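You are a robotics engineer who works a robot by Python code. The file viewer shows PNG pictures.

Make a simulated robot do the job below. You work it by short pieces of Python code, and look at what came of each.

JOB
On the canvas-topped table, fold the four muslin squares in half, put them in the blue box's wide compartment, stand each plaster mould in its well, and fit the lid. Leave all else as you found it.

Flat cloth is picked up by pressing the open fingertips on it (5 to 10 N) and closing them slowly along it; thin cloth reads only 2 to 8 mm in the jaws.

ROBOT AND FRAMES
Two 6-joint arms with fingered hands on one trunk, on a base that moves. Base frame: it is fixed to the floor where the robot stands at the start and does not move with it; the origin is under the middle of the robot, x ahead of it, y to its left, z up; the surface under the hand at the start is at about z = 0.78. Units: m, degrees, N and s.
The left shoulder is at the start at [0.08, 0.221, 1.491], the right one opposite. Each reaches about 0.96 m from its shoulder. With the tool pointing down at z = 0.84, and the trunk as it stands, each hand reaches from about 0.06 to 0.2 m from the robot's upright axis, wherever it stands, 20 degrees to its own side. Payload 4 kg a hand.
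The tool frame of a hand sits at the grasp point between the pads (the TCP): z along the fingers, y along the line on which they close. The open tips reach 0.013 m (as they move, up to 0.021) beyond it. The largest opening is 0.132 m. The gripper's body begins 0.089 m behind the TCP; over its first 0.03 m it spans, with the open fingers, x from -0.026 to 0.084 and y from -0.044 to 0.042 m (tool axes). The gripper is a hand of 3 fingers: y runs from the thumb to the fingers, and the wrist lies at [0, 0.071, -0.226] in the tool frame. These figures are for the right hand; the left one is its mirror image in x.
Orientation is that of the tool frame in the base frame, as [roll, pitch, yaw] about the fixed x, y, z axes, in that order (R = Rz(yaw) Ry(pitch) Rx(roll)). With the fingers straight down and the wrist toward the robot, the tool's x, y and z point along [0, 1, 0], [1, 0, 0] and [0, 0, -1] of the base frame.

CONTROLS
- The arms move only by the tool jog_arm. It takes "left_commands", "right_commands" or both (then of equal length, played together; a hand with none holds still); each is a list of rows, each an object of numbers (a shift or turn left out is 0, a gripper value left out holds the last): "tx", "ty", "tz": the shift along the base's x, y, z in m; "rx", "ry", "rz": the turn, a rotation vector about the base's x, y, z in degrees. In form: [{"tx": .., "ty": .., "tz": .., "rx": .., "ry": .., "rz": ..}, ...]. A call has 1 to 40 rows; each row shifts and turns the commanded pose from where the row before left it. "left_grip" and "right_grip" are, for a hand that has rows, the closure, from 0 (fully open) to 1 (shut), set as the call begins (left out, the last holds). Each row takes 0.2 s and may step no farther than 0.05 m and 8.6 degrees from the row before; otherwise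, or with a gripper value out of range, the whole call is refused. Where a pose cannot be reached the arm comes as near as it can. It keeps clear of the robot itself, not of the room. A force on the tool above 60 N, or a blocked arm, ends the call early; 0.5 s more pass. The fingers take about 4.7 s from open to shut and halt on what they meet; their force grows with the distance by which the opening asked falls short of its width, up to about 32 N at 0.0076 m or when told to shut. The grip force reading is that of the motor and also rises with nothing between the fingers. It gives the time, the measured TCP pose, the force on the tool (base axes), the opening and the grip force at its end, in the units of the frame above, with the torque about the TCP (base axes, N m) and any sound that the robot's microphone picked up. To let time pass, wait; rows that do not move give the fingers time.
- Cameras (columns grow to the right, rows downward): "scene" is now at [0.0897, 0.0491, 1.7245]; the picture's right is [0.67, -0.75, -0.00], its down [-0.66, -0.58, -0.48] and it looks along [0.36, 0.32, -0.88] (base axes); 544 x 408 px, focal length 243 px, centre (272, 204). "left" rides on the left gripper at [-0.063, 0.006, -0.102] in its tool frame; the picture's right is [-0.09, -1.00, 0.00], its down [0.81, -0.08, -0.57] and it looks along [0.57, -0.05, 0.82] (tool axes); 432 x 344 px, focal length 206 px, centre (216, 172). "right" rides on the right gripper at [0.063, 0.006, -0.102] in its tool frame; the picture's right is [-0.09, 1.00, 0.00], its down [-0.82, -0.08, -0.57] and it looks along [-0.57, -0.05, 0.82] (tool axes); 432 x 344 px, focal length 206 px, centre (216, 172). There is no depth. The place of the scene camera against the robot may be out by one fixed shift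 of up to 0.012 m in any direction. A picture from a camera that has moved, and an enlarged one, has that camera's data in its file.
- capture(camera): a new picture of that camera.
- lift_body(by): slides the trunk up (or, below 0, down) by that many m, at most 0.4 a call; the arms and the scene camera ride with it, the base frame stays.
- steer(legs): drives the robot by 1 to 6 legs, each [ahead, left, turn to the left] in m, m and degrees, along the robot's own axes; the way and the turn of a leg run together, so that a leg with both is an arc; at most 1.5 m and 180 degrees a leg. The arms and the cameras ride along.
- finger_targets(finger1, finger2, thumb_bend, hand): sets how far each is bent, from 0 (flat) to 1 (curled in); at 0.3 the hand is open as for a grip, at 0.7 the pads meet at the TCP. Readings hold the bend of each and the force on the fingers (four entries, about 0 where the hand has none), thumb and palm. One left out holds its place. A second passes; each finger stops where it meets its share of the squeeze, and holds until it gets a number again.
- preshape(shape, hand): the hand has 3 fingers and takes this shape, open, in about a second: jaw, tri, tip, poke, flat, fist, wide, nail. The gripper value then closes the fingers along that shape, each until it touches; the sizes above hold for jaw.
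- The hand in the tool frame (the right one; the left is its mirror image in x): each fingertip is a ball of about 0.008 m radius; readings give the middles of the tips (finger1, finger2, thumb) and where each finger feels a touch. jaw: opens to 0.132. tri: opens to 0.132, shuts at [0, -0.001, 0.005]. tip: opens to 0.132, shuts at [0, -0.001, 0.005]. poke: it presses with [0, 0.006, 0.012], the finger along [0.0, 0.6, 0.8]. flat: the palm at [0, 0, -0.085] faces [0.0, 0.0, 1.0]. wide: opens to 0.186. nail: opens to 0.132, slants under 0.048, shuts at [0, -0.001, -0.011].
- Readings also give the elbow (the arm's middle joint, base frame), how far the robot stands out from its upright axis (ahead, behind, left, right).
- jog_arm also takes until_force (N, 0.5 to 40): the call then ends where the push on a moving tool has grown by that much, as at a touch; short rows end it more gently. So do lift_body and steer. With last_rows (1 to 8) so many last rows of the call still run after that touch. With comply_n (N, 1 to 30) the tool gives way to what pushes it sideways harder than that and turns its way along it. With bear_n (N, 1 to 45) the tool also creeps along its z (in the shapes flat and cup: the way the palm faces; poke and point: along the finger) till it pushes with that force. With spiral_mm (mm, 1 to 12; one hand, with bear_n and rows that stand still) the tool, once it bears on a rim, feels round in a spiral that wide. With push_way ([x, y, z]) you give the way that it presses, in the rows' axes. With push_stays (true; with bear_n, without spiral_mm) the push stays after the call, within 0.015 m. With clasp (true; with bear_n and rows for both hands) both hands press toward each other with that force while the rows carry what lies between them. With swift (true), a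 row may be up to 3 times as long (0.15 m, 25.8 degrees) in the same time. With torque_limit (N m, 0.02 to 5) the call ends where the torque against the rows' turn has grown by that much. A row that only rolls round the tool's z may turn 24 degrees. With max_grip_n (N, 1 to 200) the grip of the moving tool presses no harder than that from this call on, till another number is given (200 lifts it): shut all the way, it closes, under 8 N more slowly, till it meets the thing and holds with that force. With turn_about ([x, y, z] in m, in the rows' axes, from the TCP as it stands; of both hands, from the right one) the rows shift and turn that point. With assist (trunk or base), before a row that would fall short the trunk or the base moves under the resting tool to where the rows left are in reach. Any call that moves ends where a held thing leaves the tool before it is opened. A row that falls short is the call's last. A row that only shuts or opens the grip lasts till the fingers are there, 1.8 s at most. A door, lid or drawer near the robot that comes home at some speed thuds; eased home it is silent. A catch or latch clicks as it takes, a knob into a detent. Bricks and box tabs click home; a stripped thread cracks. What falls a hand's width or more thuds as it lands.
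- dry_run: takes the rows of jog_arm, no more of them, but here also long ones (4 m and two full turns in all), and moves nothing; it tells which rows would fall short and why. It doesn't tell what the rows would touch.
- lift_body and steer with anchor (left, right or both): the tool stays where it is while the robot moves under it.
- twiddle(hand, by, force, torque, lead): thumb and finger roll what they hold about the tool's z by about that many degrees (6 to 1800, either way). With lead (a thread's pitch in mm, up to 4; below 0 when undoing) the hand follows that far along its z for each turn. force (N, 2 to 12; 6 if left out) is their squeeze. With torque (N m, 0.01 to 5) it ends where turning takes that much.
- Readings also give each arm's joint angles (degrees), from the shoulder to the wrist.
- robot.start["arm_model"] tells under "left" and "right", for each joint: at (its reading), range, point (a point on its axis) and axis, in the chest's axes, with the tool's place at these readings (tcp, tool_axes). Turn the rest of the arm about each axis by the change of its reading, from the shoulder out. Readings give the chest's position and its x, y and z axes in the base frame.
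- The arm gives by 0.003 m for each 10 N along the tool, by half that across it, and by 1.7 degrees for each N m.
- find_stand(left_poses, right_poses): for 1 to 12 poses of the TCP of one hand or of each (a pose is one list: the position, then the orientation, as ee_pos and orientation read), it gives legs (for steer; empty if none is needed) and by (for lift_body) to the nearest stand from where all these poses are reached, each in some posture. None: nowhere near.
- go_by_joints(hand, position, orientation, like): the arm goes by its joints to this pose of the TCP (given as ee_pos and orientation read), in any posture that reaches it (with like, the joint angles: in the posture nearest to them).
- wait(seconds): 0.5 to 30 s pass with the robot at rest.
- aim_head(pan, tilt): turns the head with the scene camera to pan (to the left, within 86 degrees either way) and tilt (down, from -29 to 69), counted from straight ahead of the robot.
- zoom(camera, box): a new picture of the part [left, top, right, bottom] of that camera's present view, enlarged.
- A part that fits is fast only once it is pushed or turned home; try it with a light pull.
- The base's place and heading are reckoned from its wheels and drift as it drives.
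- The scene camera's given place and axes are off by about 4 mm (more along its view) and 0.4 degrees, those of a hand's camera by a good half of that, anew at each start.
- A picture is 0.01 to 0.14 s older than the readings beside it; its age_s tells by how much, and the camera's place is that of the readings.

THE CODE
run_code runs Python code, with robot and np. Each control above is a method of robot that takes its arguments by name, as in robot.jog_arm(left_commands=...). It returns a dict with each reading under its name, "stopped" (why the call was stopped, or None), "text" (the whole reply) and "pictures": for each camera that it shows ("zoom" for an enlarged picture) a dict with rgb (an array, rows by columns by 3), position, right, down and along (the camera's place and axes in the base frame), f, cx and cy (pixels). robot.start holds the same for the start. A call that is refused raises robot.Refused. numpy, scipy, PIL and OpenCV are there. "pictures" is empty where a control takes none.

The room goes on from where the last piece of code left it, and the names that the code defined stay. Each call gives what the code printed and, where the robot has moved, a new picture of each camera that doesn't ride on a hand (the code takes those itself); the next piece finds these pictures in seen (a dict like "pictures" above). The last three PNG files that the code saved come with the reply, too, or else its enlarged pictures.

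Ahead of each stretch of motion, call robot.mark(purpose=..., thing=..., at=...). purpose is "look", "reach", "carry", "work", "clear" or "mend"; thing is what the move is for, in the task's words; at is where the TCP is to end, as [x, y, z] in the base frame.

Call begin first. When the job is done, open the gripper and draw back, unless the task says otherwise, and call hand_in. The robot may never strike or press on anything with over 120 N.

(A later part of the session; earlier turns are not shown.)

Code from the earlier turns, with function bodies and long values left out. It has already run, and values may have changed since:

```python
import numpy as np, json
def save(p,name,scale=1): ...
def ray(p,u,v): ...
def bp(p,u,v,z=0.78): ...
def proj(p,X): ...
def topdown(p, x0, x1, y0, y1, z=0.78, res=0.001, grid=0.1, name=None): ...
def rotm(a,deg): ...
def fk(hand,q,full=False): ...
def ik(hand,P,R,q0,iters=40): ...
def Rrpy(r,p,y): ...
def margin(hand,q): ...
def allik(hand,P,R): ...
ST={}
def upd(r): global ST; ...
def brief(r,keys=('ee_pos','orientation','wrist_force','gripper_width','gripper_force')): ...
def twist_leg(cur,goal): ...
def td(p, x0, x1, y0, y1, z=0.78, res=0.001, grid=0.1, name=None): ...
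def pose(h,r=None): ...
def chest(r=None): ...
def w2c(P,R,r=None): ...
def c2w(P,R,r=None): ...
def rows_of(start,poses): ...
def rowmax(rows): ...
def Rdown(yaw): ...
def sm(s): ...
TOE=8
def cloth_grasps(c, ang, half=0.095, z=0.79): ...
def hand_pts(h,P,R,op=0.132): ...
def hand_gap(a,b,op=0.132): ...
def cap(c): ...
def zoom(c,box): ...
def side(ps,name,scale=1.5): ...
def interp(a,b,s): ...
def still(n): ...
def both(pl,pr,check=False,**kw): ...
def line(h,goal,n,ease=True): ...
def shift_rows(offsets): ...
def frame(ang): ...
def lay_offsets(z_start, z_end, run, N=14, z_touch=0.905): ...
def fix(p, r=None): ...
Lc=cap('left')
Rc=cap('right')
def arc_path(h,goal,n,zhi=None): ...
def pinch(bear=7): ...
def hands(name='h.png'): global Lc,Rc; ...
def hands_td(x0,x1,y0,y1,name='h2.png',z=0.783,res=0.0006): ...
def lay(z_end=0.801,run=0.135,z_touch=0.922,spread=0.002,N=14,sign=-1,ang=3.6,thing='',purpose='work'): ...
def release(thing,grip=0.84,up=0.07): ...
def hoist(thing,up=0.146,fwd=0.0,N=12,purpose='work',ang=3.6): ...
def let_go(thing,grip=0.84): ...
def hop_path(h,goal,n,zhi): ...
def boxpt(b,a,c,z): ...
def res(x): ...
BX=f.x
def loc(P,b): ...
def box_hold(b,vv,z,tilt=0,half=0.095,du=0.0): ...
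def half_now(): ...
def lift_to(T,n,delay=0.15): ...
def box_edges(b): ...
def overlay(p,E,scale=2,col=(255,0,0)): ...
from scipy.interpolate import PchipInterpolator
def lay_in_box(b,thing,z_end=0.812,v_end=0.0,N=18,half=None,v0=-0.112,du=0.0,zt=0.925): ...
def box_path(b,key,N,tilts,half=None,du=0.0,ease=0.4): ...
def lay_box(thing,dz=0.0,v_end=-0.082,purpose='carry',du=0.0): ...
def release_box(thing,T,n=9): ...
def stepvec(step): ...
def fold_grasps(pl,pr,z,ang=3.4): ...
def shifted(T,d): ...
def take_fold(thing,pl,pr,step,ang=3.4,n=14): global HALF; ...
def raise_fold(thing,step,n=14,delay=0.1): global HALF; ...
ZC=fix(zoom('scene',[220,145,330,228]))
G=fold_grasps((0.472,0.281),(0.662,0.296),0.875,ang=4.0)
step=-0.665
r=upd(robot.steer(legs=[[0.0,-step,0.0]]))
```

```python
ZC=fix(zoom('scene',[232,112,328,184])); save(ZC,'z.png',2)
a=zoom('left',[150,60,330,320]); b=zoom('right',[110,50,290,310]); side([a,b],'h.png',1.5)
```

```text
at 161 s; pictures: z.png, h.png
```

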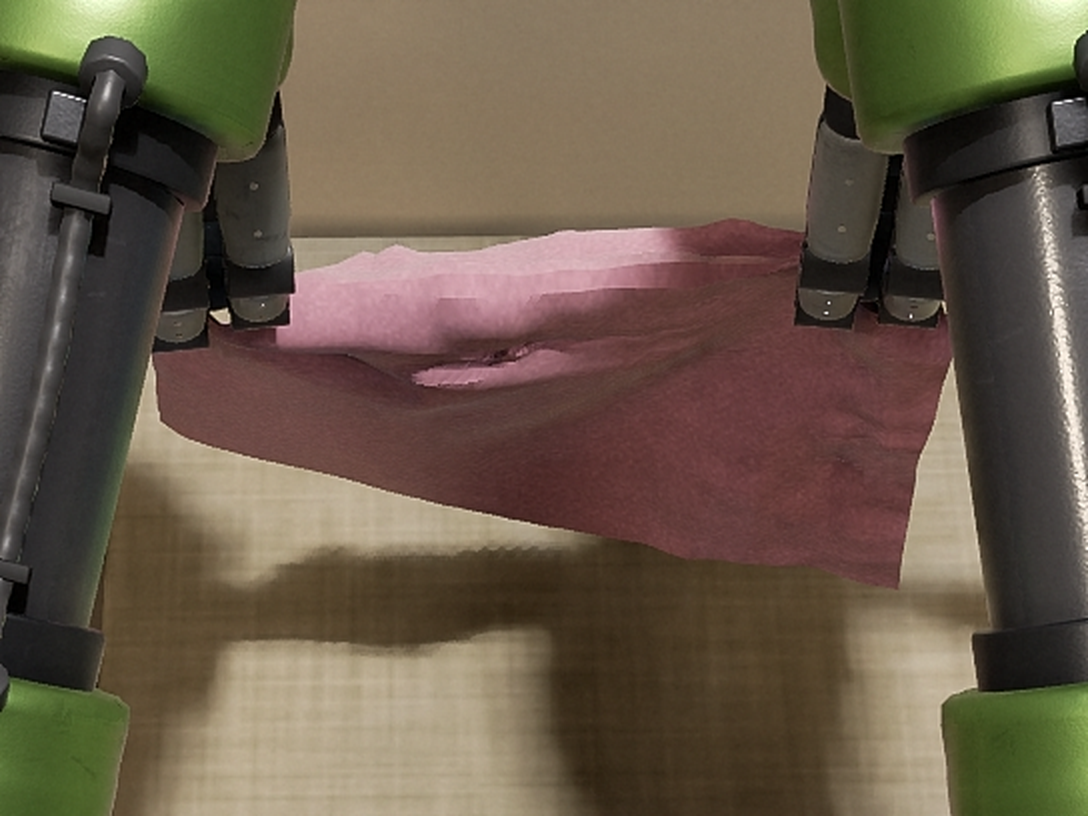

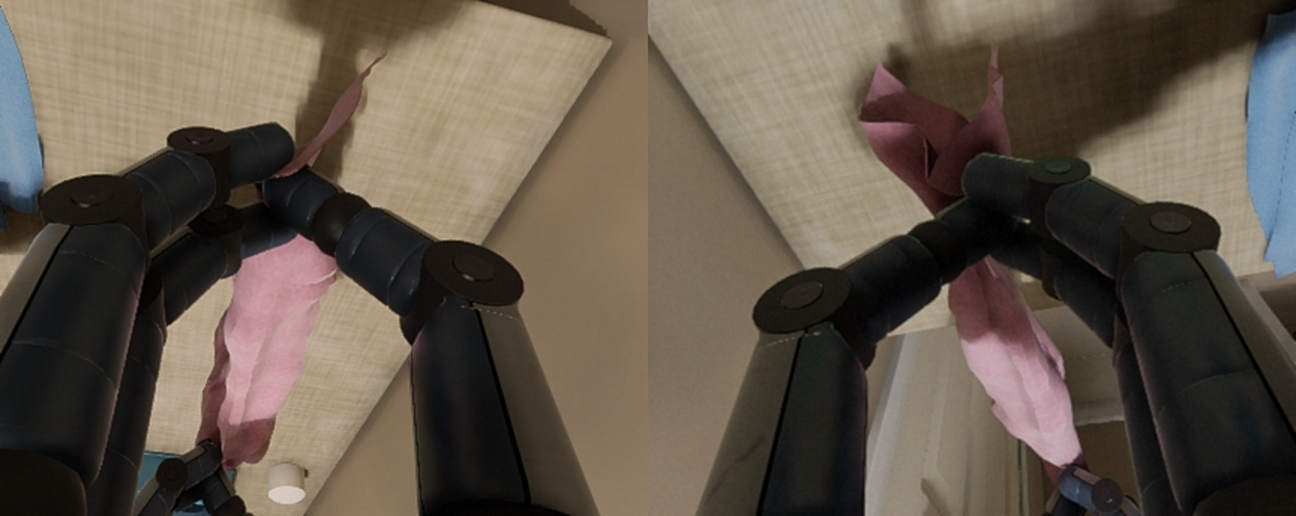

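```python
def tri(obs):
    A=np.zeros((3,3));B=np.zeros(3);rs=[]
    for p,u_,v_ in obs:
        o,d=ray(p,u_,v_); d=d/np.linalg.norm(d); M=np.eye(3)-np.outer(d,d); A+=M;B+=M@o; rs.append((o,M))
    X=np.linalg.solve(A,B); return X,[round(float(np.linalg.norm(M@(X-o))),4) for o,M in rs]
print(pose('left')[0],pose('right')[0])
print('left corner',tri([(a,385/1.5,55/1.5),(ZC,80,210)]))
print('right near',tri([(b,(995-648)/1.5,45/1.5),(ZC,450,294)]))
print('peak',tri([(a,335/1.5,275/1.5),(ZC,197,122)]))
c=zoom('right',[220,220,320,330]); d=zoom('left',[180,90,290,200]); side([d,c],'h.png',1.5)
```

```text
[0.477 0.367 0.983] [0.662 0.381 0.982]
left corner (array([0.445, 0.413, 0.872]), [0.0005, 0.0005])
right near (array([0.689, 0.381, 0.848]), [0.0021, 0.0021])
peak (array([0.523, 0.41 , 0.955]), [0.0027, 0.0027])
at 161 s; pictures: h.png
```

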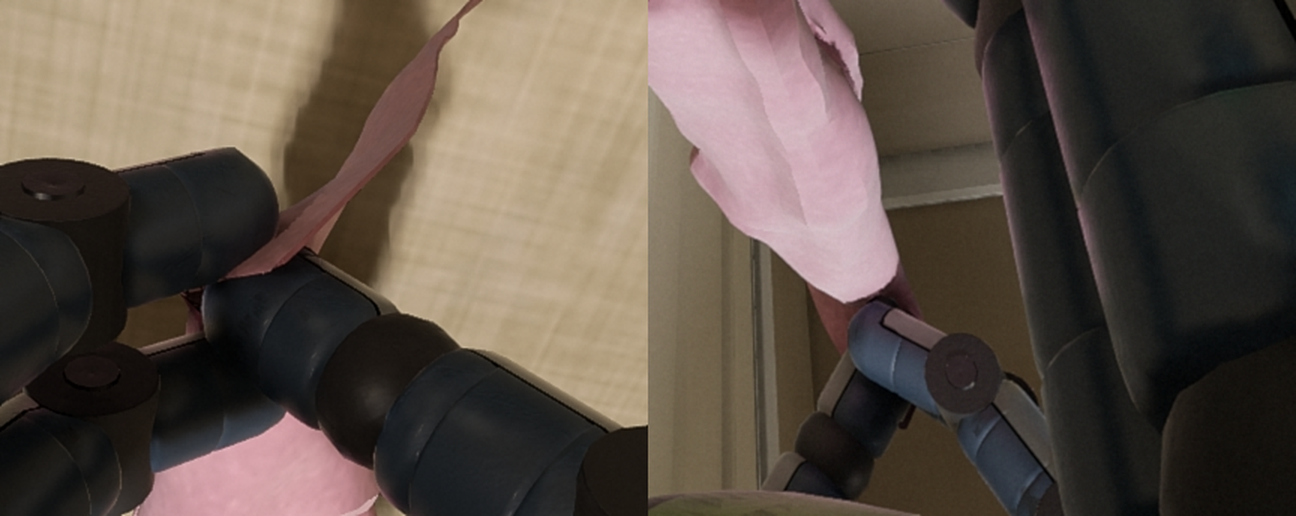

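```python
def table_lay(thing,fwd,run,purpose='mend',spread=-0.001,ang=4.0,N=18,z_end=0.801):
    u,v,w=frame(ang)
    z0=0.5*(pose('right')[0][2]+pose('left')[0][2])
    key=np.array([[0,z0],[fwd*0.8,0.5*(z0+0.925)],[fwd,0.928],[fwd-0.38*run,z_end+0.074],[fwd-0.74*run,z_end+0.020],[fwd-run,z_end]])
    d=np.r_[0,np.cumsum(np.linalg.norm(np.diff(key,axis=0),axis=1))]
    f=PchipInterpolator(d/d[-1],key)
    pts=[f(0.7*k/N+0.3*sm(k/N)) for k in range(1,N+1)]
    oL=[v*a+w*(z-z0)-u*spread*min(1,(k+1)/4) for k,(a,z) in enumerate(pts)]
    oR=[v*a+w*(z-z0)+u*spread*min(1,(k+1)/4) for k,(a,z) in enumerate(pts)]
    robot.mark(purpose=purpose,thing=thing,at=(pose('right')[0]+oR[-1]).tolist())
    r=upd(robot.jog_arm(left_commands=shift_rows(oL),right_commands=shift_rows(oR))); brief(r); return r
table_lay('folded pink muslin square',0.04,0.135)
hands(); hands_td(0.39,0.75,0.22,0.48)
ZC=fix(zoom('scene',[225,145,335,228])); td(ZC,0.39,0.75,0.22,0.48,res=0.0004,grid=0.05,z=0.783,name='t.png');
```

```text
t 164.7 stopped None base [0.5916, -0.2991, 94.0] chest [0.5924, -0.2954, 1.3209]
  left ('ee_pos', [0.4844, 0.272, 0.8017]) ('orientation', [179.9, 0.3, 12.7]) ('wrist_force', [0.8, 0.1, -0.3]) ('gripper_width', 0.0) ('gripper_force', 32.2) q [-21.2, 12.5, 0.0, 94.9, -19.9, -72.4, -150.2]
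  right ('ee_pos', [0.6681, 0.2859, 0.801]) ('orientation', [-180.0, 0.0, -3.4]) ('wrist_force', [-0.3, 0.3, -0.3]) ('gripper_width', 0.0) ('gripper_force', 31.6) q [-14.9, 10.1, 0.0, 97.9, -15.1, -70.7, -157.5]
at 165 s; pictures: scene, h.png, h2.png, t.png
```

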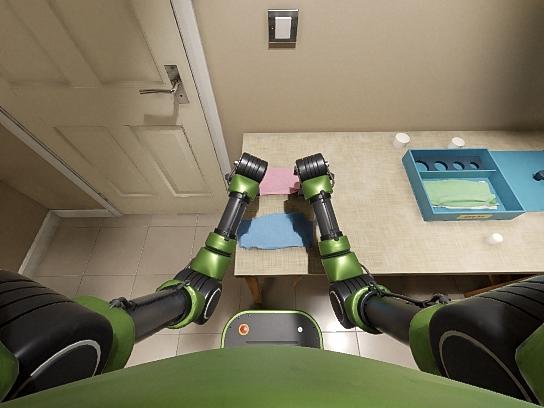

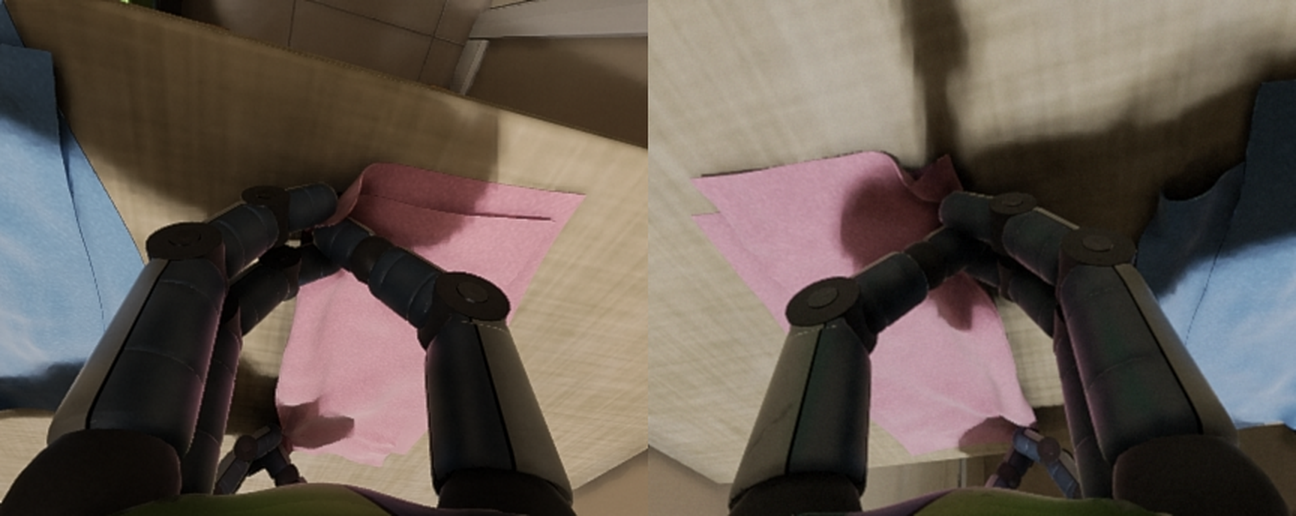

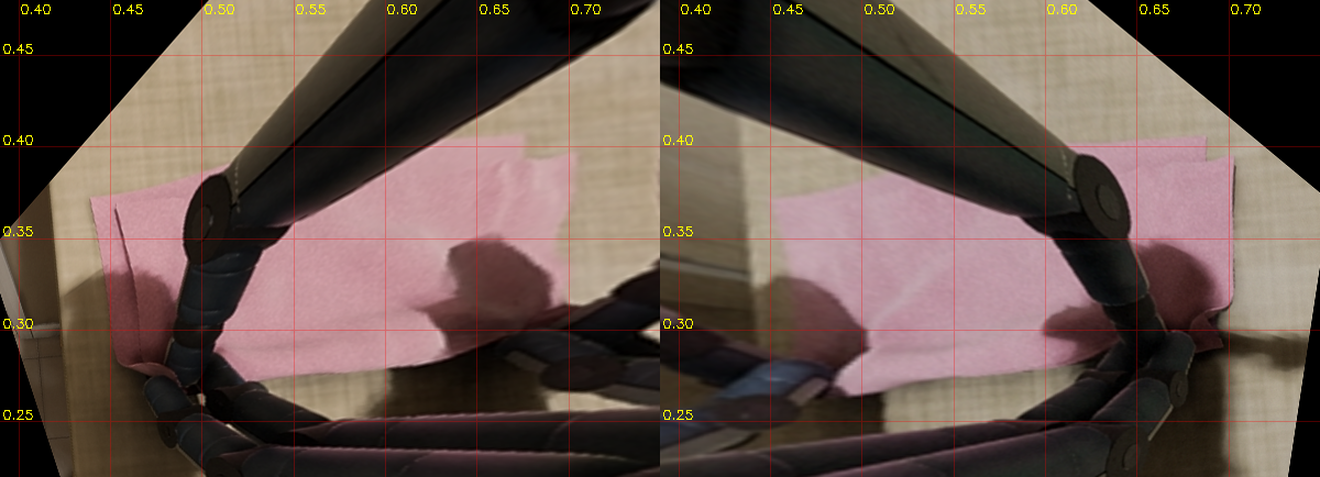

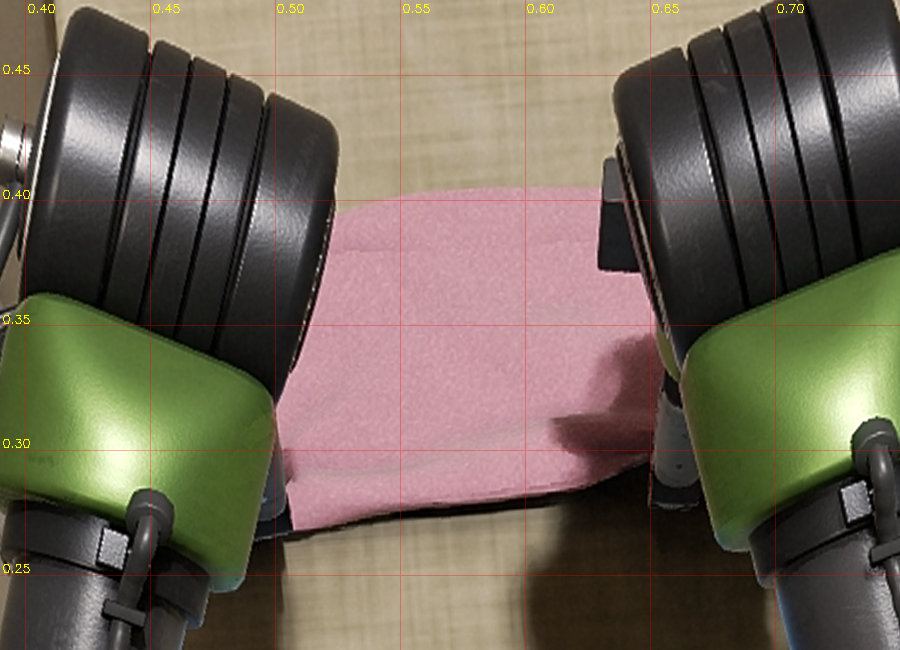

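```python
raise_fold('folded pink muslin square',0.66)
r=upd(robot.steer(legs=[[0.0,-0.66,0.0]])); brief(r)
hands()
side([overlay(Lc,box_edges(BX)),overlay(Rc,box_edges(BX))],'o.png',1)
ZC=fix(zoom('scene',[220,125,340,228])); save(ZC,'z.png',2)
```

```text
t 168.0 stopped None base [0.5916, -0.2991, 94.0] chest [0.5922, -0.2941, 1.3209]
  left ('ee_pos', [0.4785, 0.3669, 0.9848]) ('orientation', [-179.9, -0.2, 12.7]) ('wrist_force', [0.7, -0.3, -0.8]) ('gripper_width', 0.0) ('gripper_force', 32.2) q [-17.6, 35.2, 0.0, 91.9, -16.5, -89.8, -159.2]
  right ('ee_pos', [0.6604, 0.3824, 0.9849]) ('orientation', [179.8, -0.1, -2.9]) ('wrist_force', [-1.0, -0.1, -0.3]) ('gripper_width', 0.0) ('gripper_force', 32.1) q [-12.3, 34.0, 0.0, 94.2, -12.3, -89.8, -165.0]
t 172.4 stopped None base [1.2602, -0.2556, 94.1] chest [1.2587, -0.2506, 1.3209]
  left ('ee_pos', [1.1438, 0.4093, 0.9847]) ('orientation', [-179.8, -0.3, 12.8]) ('wrist_force', [1.2, 0.4, -0.8]) ('gripper_width', 0.0) ('gripper_force', 32.1) q [-17.6, 35.0, 0.0, 92.2, -16.5, -89.8, -159.2]
  right ('ee_pos', [1.3254, 0.4263, 0.985]) ('orientation', [179.7, 0.2, -2.8]) ('wrist_force', [-0.3, 0.2, -0.8]) ('gripper_width', 0.0) ('gripper_force', 32.3) q [-12.2, 34.0, 0.0, 94.2, -12.0, -89.8, -164.9]
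at 173 s; pictures: scene, h.png, o.png, z.png
```

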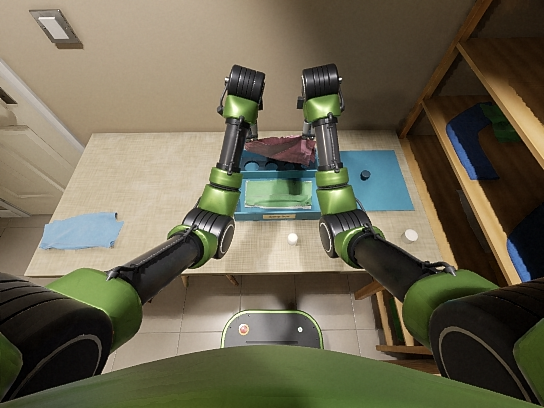

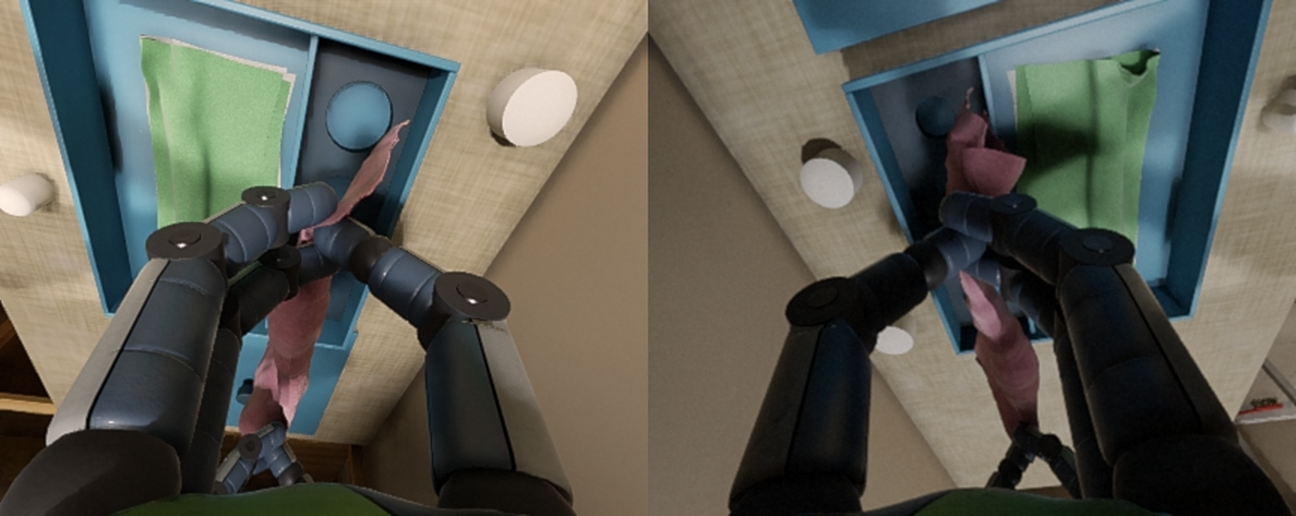

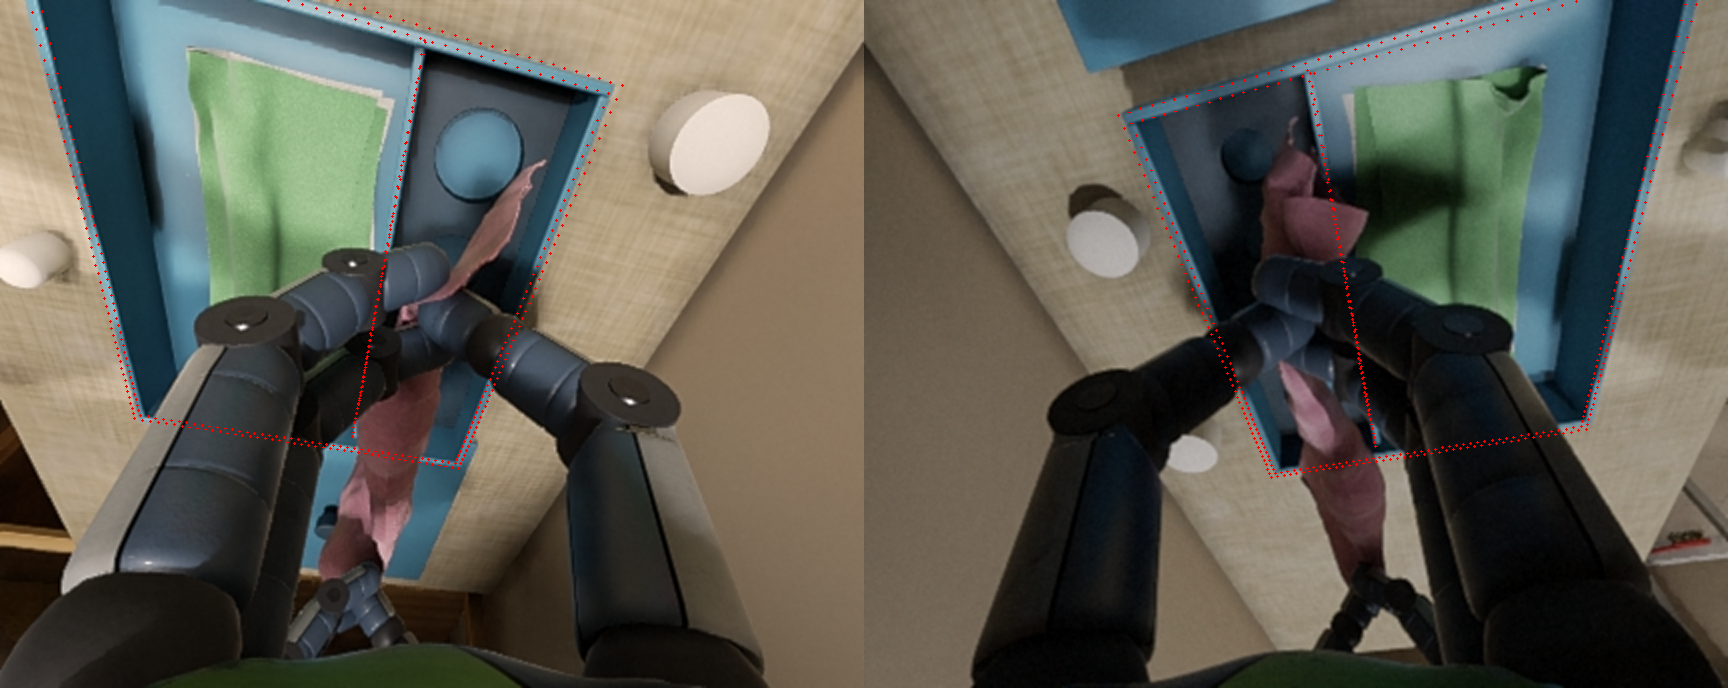

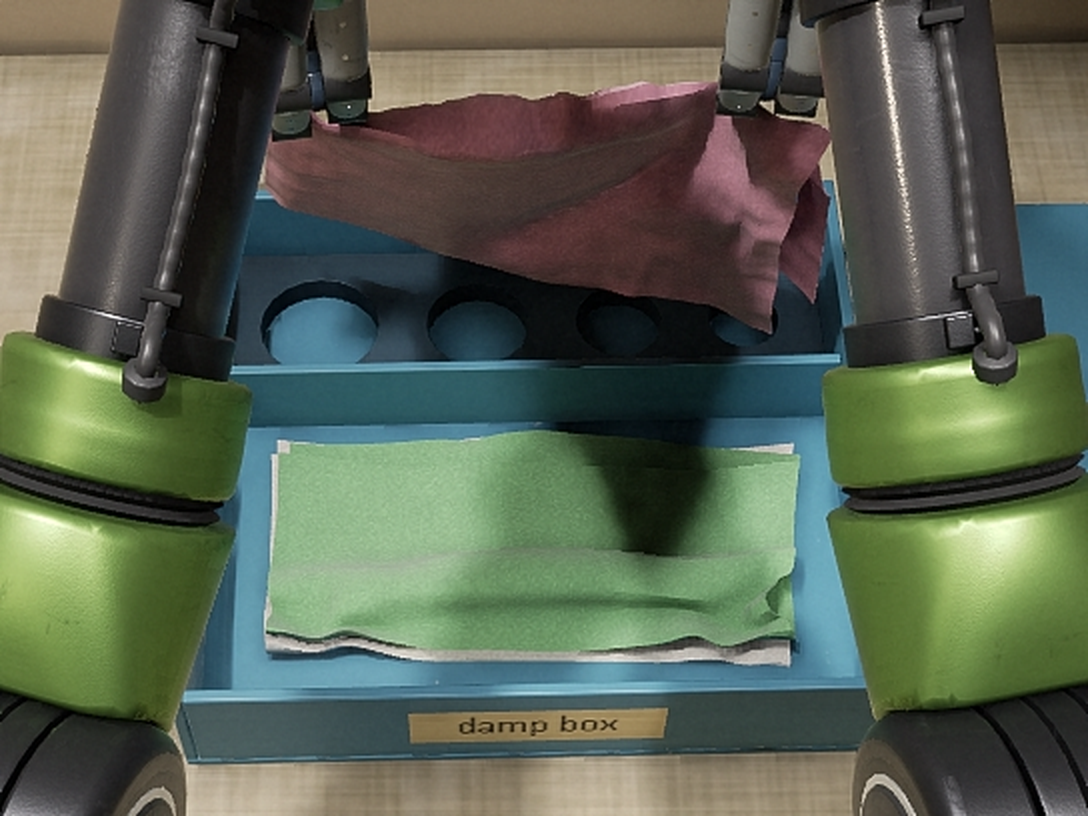

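```python
BX[0]+=0.002
HALF=half_now()+0.0008
lay_box('folded pink muslin square',dz=0.009,v_end=-0.088)
hands(); hands_td(1.06,1.42,0.19,0.45,z=0.793)
ZC=fix(zoom('scene',[220,145,330,228])); save(ZC,'z.png',1.5)
```

```text
t 176.9 stopped None base [1.2605, -0.2556, 94.1] chest [1.2602, -0.2524, 1.3209]
  left ('ee_pos', [1.1522, 0.2629, 0.8164]) ('orientation', [-179.8, -0.3, 12.8]) ('wrist_force', [1.0, -0.2, -0.5]) ('gripper_width', 0.0) ('gripper_force', 32.1) q [-23.3, 5.4, 0.0, 106.4, -20.4, -76.8, -149.5]
  right ('ee_pos', [1.3349, 0.2786, 0.8164]) ('orientation', [-179.8, 0.3, -3.3]) ('wrist_force', [-0.6, 0.2, -0.7]) ('gripper_width', 0.0) ('gripper_force', 32.2) q [-17.2, 3.4, 0.0, 108.7, -16.0, -75.1, -156.3]
at 177 s; pictures: scene, h.png, h2.png, z.png
```

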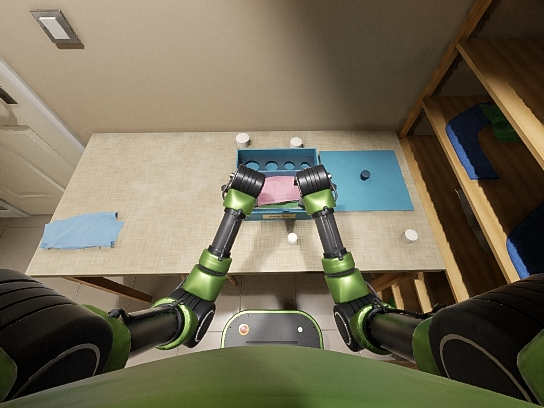

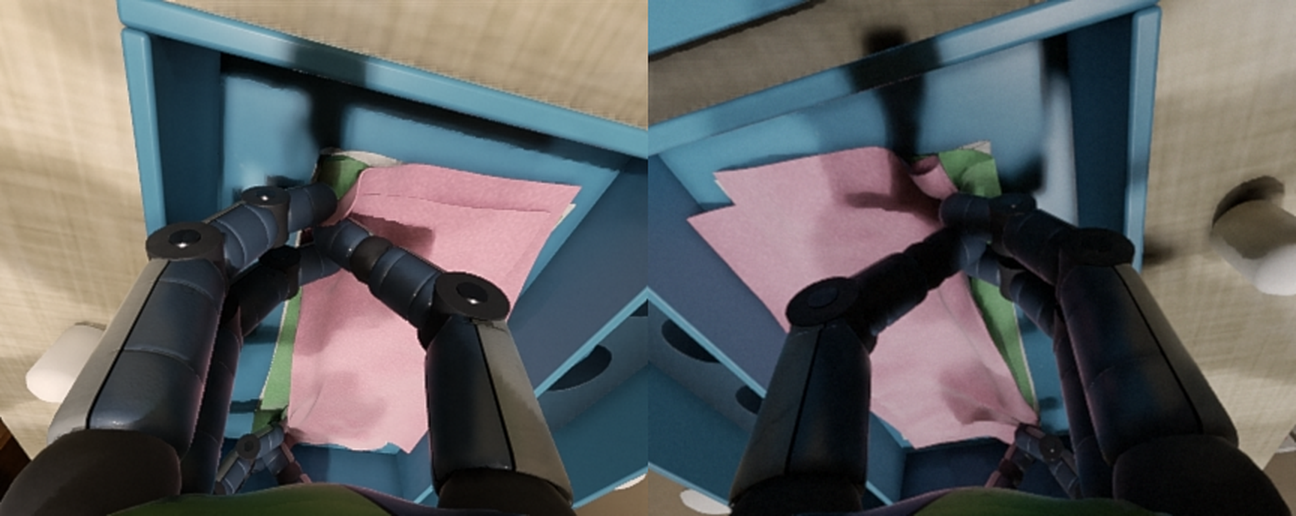

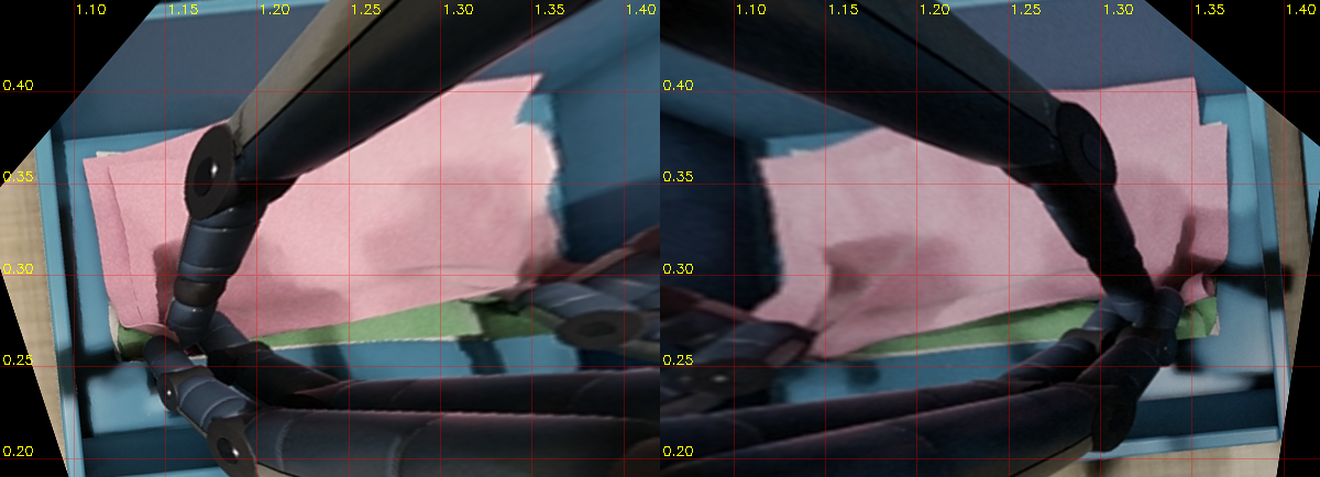

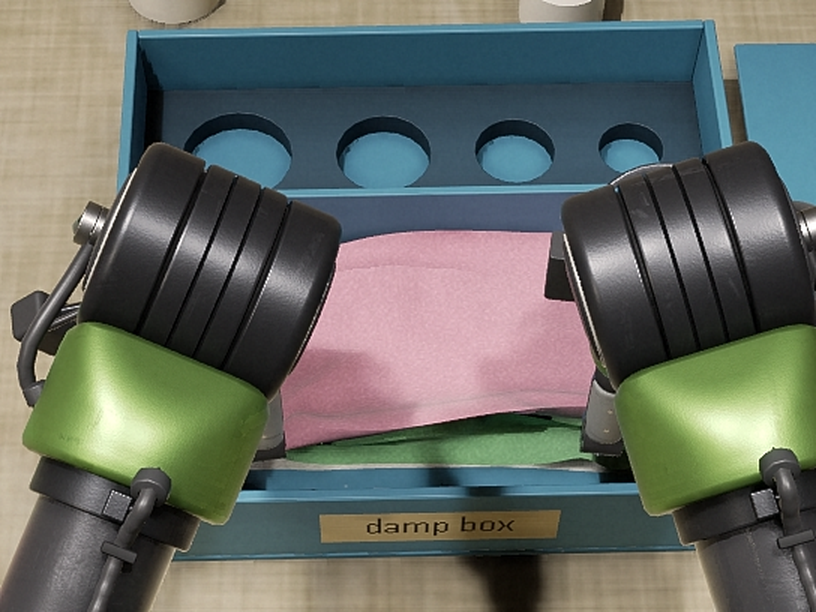

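```python
T=box_hold(BX,-0.075,0.875,half=0.095)
release_box('folded pink muslin square',T,n=6)
hands(); hands_td(1.06,1.42,0.19,0.45,z=0.793)
ZC=fix(zoom('scene',[220,145,330,228])); save(ZC,'z.png',1.5)
ZL=fix(zoom('scene',[35,195,135,270])); td(ZL,0.39,0.75,0.02,0.28,res=0.0004,grid=0.05,z=0.783,name='t.png');
```

```text
t 178.0 stopped None base [1.2605, -0.2556, 94.1] chest [1.2602, -0.2522, 1.3209]
  left ('ee_pos', [1.1519, 0.2688, 0.819]) ('orientation', [-179.9, -0.2, 12.8]) ('wrist_force', [0.9, -0.4, -1.1]) ('gripper_width', 0.0227) ('gripper_force', 0.1) q [-23.0, 6.3, 0.0, 105.7, -20.2, -77.0, -149.9]
  right ('ee_pos', [1.3346, 0.2842, 0.8186]) ('orientation', [-179.9, 0.3, -3.3]) ('wrist_force', [-0.3, -0.6, -0.5]) ('gripper_width', 0.0206) ('gripper_force', 0.1) q [-17.0, 4.3, 0.0, 108.0, -15.8, -75.3, -156.6]
t 179.6 stopped None base [1.2605, -0.2556, 94.1] chest [1.2602, -0.252, 1.3209]
  left ('ee_pos', [1.1468, 0.2757, 0.8756]) ('orientation', [179.8, 0.3, 12.8]) ('wrist_force', [1.0, 0.2, -0.6]) ('gripper_width', 0.0224) ('gripper_force', 0.1) q [-22.2, 10.3, 0.0, 110.7, -19.5, -85.7, -154.0]
  right ('ee_pos', [1.3364, 0.2921, 0.8756]) ('orientation', [-179.8, -0.1, -2.8]) ('wrist_force', [-0.3, -0.8, -0.4]) ('gripper_width', 0.0206) ('gripper_force', 0.0) q [-16.5, 8.4, 0.0, 113.2, -15.1, -83.9, -160.1]
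at 180 s; pictures: scene, h2.png, z.png, t.png
```

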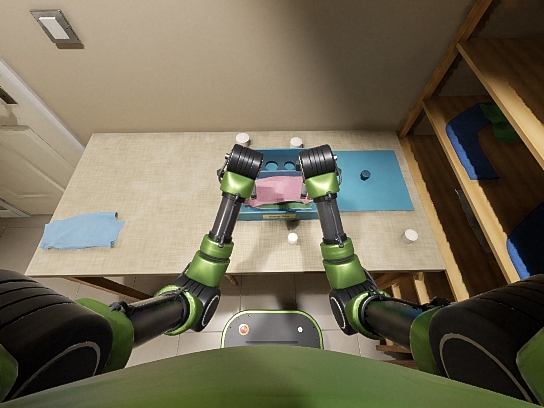

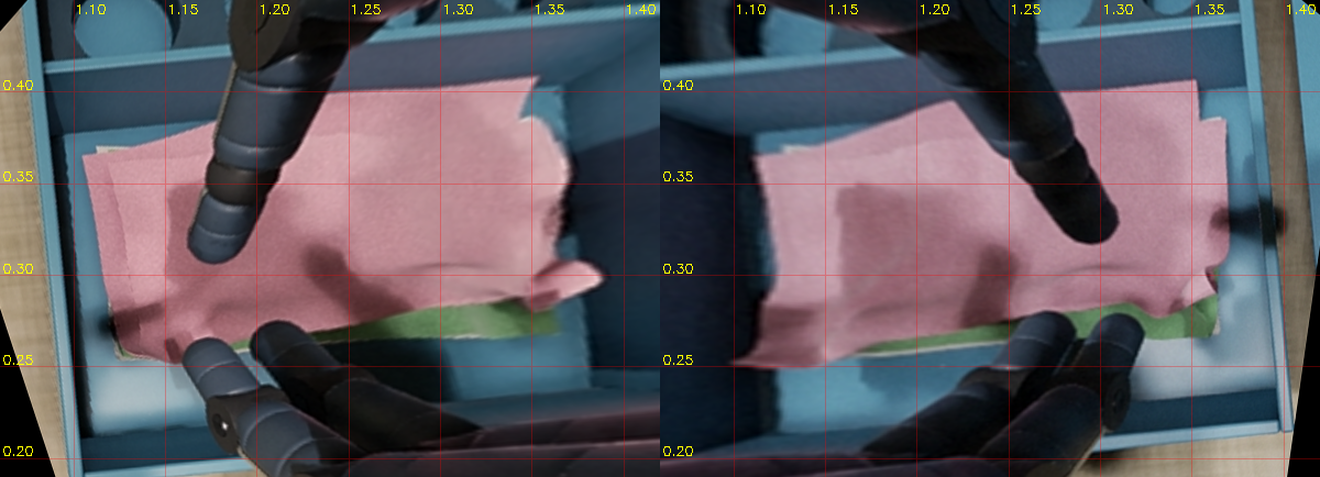

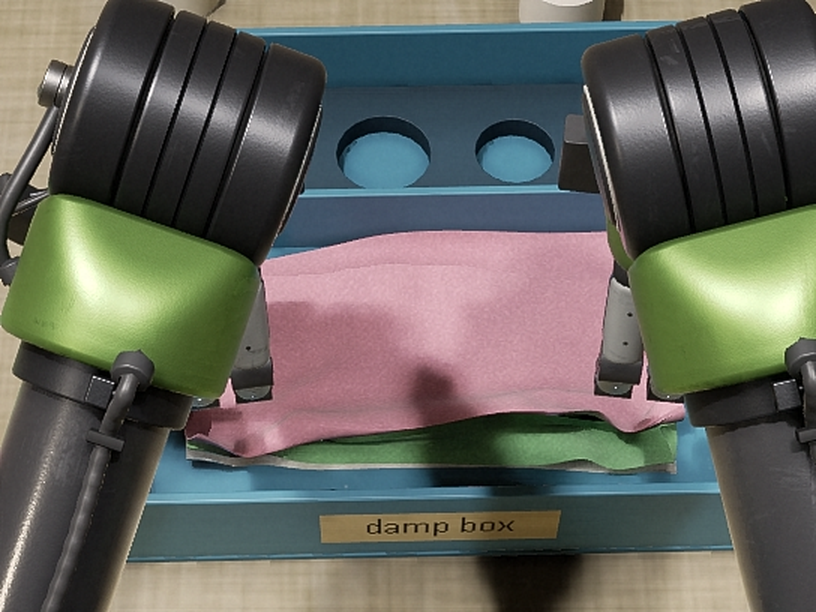

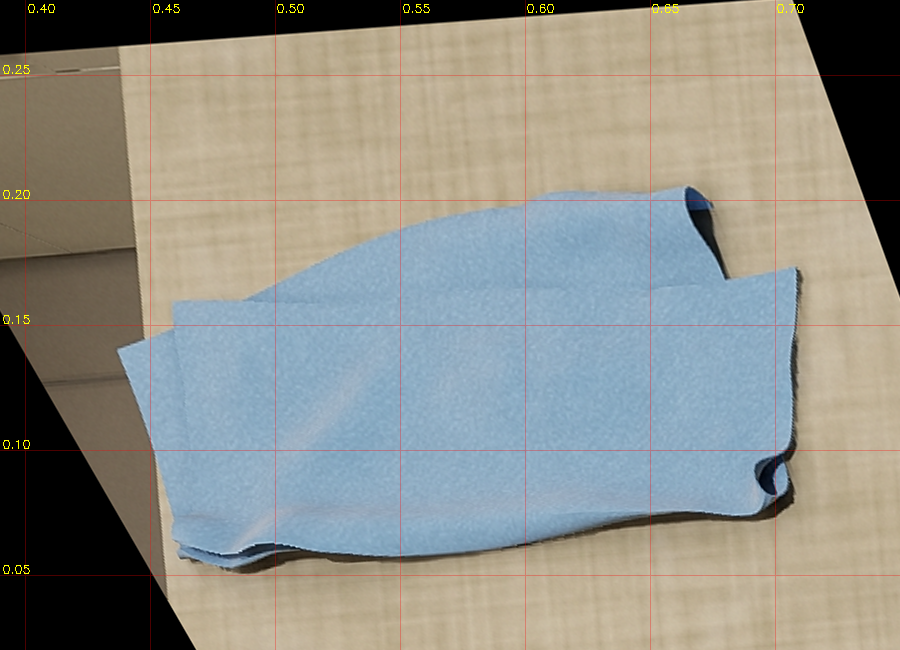

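```python
def one(h,poses,check=True,**kw):
    rows=rows_of(pose(h),poses); a={h+'_commands':rows}
    if check:
        t=robot.dry_run(**a)['text']
        if 'every row is in reach' not in t: raise RuntimeError(t)
    if 'grip' in kw: kw[h+'_grip']=kw.pop('grip')
    return upd(robot.jog_arm(**a,**kw))
P=boxpt(BX,0.098,-0.034,0.812); goal=(P,Rdown(BX[2]-TOE))
robot.mark(purpose='mend',thing='folded pink muslin square (even the layers)',at=P.tolist())
r=one('right',arc_path('right',goal,6)); brief(r)
Ra=cap('right')
r=upd(robot.jog_arm(right_commands=still(4),bear_n=3)); brief(r)
Rb=cap('right')
d=np.array([-0.41,0.91,0])*0.010
rows=[dict(tx=d[0]/3,ty=d[1]/3,rz=0.8) for _ in range(3)]
r=upd(robot.jog_arm(right_commands=rows,bear_n=3)); brief(r)
Rc=cap('right')
side([Rb,Rc],'h.png')
side([td(p,1.22,1.42,0.24,0.45,res=0.0005,grid=0.05,z=0.793) for p in (Ra,Rb,Rc)],'h2.png',1.1)
```

```text
t 181.4 stopped None base [1.2605, -0.2556, 94.1] chest [1.2602, -0.2519, 1.3209]
  left ('ee_pos', [1.1467, 0.2758, 0.8755]) ('orientation', [179.8, 0.3, 12.9]) ('wrist_force', [1.2, 0.3, -0.6]) ('gripper_width', 0.0224) ('gripper_force', 0.1) q [-22.2, 10.3, 0.0, 110.7, -19.5, -85.7, -154.0]
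  right ('ee_pos', [1.3355, 0.3335, 0.8121]) ('orientation', [179.6, -0.2, -3.3]) ('wrist_force', [-0.7, 0.1, 0.3]) ('gripper_width', 0.0206) ('gripper_force', 0.1) q [-14.7, 11.3, 0.0, 98.3, -14.8, -72.6, -158.2]
t 182.6 stopped None base [1.2605, -0.2556, 94.1] chest [1.2602, -0.2519, 1.3209]
  left ('ee_pos', [1.1467, 0.2759, 0.8755]) ('orientation', [179.8, 0.3, 12.9]) ('wrist_force', [1.1, 0.3, -0.8]) ('gripper_width', 0.0224) ('gripper_force', 0.1) q [-22.2, 10.3, 0.0, 110.7, -19.5, -85.7, -154.0]
  right ('ee_pos', [1.3357, 0.3333, 0.8077]) ('orientation', [179.6, -0.2, -3.3]) ('wrist_force', [-0.4, -0.1, 0.4]) ('gripper_width', 0.0206) ('gripper_force', 0.1) q [-14.7, 11.0, 0.0, 97.9, -14.9, -71.9, -158.0]
t 183.6 stopped None base [1.2605, -0.2556, 94.1] chest [1.2602, -0.2518, 1.3209]
  left ('ee_pos', [1.1467, 0.2759, 0.8754]) ('orientation', [179.8, 0.3, 12.8]) ('wrist_force', [1.2, 0.3, -0.6]) ('gripper_width', 0.0224) ('gripper_force', 0.0) q [-22.2, 10.3, 0.0, 110.7, -19.5, -85.7, -154.0]
  right ('ee_pos', [1.3316, 0.3419, 0.8047]) ('orientation', [179.5, -0.3, -0.8]) ('wrist_force', [0.1, -0.4, 0.1]) ('gripper_width', 0.0206) ('gripper_force', 0.1) q [-14.5, 12.3, 0.0, 95.7, -13.2, -70.6, -160.5]
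at 184 s; pictures: scene, h.png, h2.png
```

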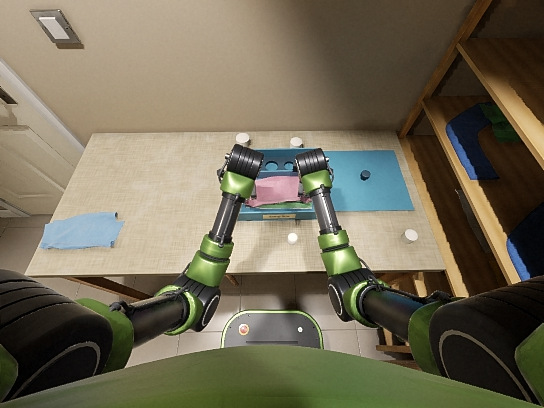

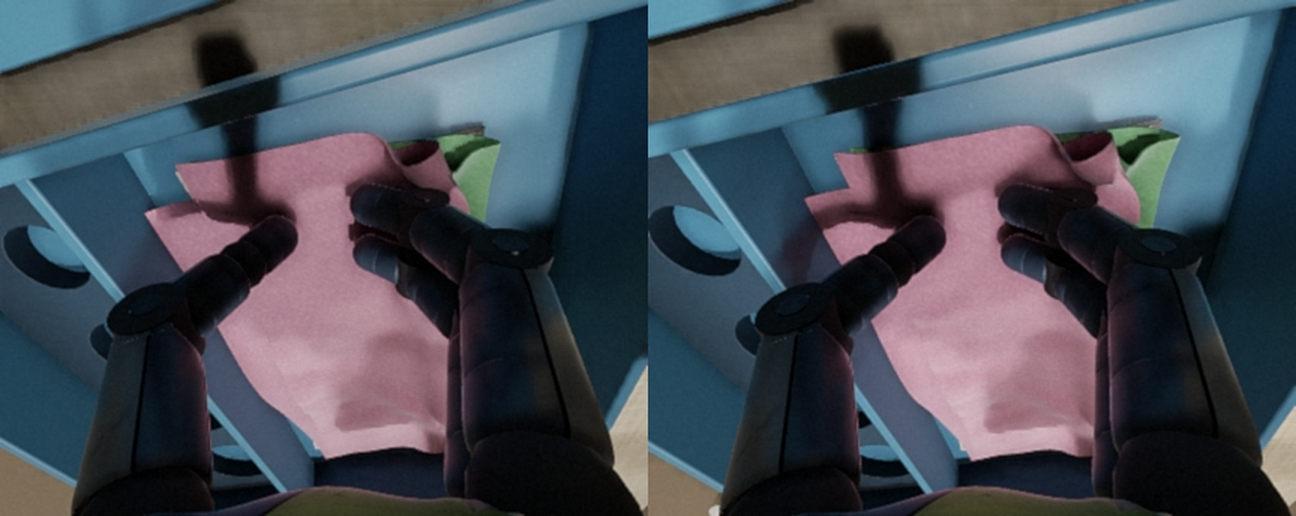

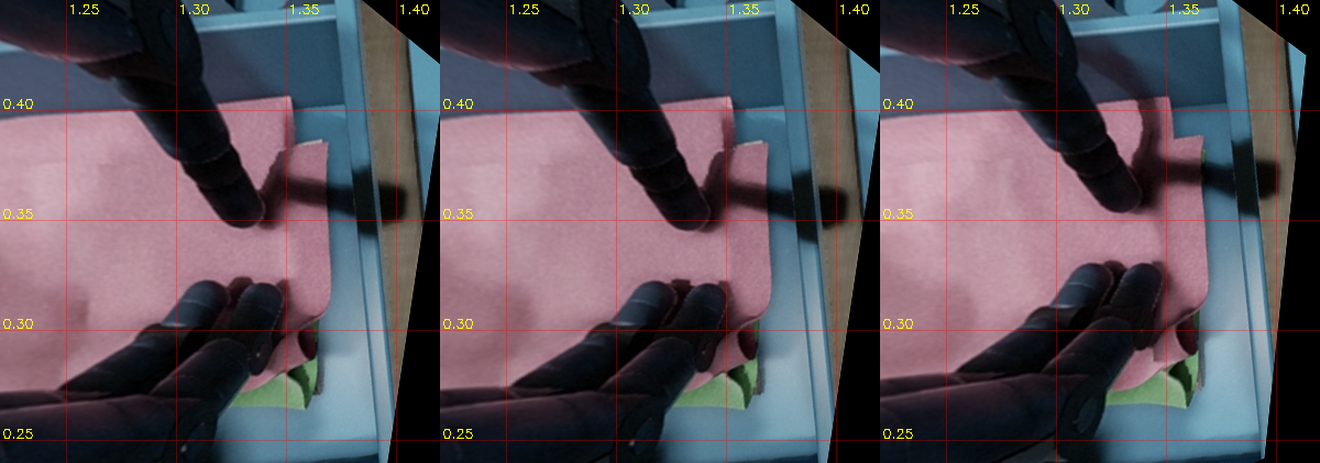

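```python
brief(ST); print(loc(pose('right')[0],BX))
robot.mark(purpose='mend',thing='folded pink muslin square (even the layers)',at=[1.326,0.352,0.801])
d=np.array([-0.5,0.87,0])*0.012
rows=[dict(tz=-0.003)]+[dict(tx=d[0]/4,ty=d[1]/4,rz=0.7) for _ in range(4)]
r=upd(robot.jog_arm(right_commands=rows,bear_n=3)); brief(r); print(loc(pose('right')[0],BX))
Rb=Rc; Rc=cap('right')
side([Rb,Rc],'h.png')
side([td(p,1.22,1.42,0.24,0.45,res=0.0005,grid=0.05,z=0.793) for p in (Ra,Rb,Rc)],'h2.png',1.1)
```

```text
t 183.6 stopped None base [1.2605, -0.2556, 94.1] chest [1.2602, -0.2518, 1.3209]
  left ('ee_pos', [1.1467, 0.2759, 0.8754]) ('orientation', [179.8, 0.3, 12.8]) ('wrist_force', [1.2, 0.3, -0.6]) ('gripper_width', 0.0224) ('gripper_force', 0.0) q [-22.2, 10.3, 0.0, 110.7, -19.5, -85.7, -154.0]
  right ('ee_pos', [1.3316, 0.3419, 0.8047]) ('orientation', [179.5, -0.3, -0.8]) ('wrist_force', [0.1, -0.4, 0.1]) ('gripper_width', 0.0206) ('gripper_force', 0.1) q [-14.5, 12.3, 0.0, 95.7, -13.2, -70.6, -160.5]
[ 0.095 -0.025  0.805]
t 185.1 stopped None base [1.2605, -0.2556, 94.1] chest [1.2601, -0.2525, 1.3209]
  left ('ee_pos', [1.1466, 0.2757, 0.8755]) ('orientation', [179.8, 0.3, 12.9]) ('wrist_force', [1.2, 0.2, -0.6]) ('gripper_width', 0.0224) ('gripper_force', 0.1) q [-22.2, 10.3, 0.0, 110.6, -19.5, -85.7, -154.0]
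  right ('ee_pos', [1.3257, 0.3526, 0.8033]) ('orientation', [179.7, -0.4, 1.8]) ('wrist_force', [0.7, -1.8, 4.2]) ('gripper_width', 0.0208) ('gripper_force', 0.0) q [-14.5, 13.8, 0.0, 93.3, -11.8, -69.0, -162.9]
[ 0.09  -0.014  0.803]
at 185 s; pictures: scene, h.png, h2.png
```

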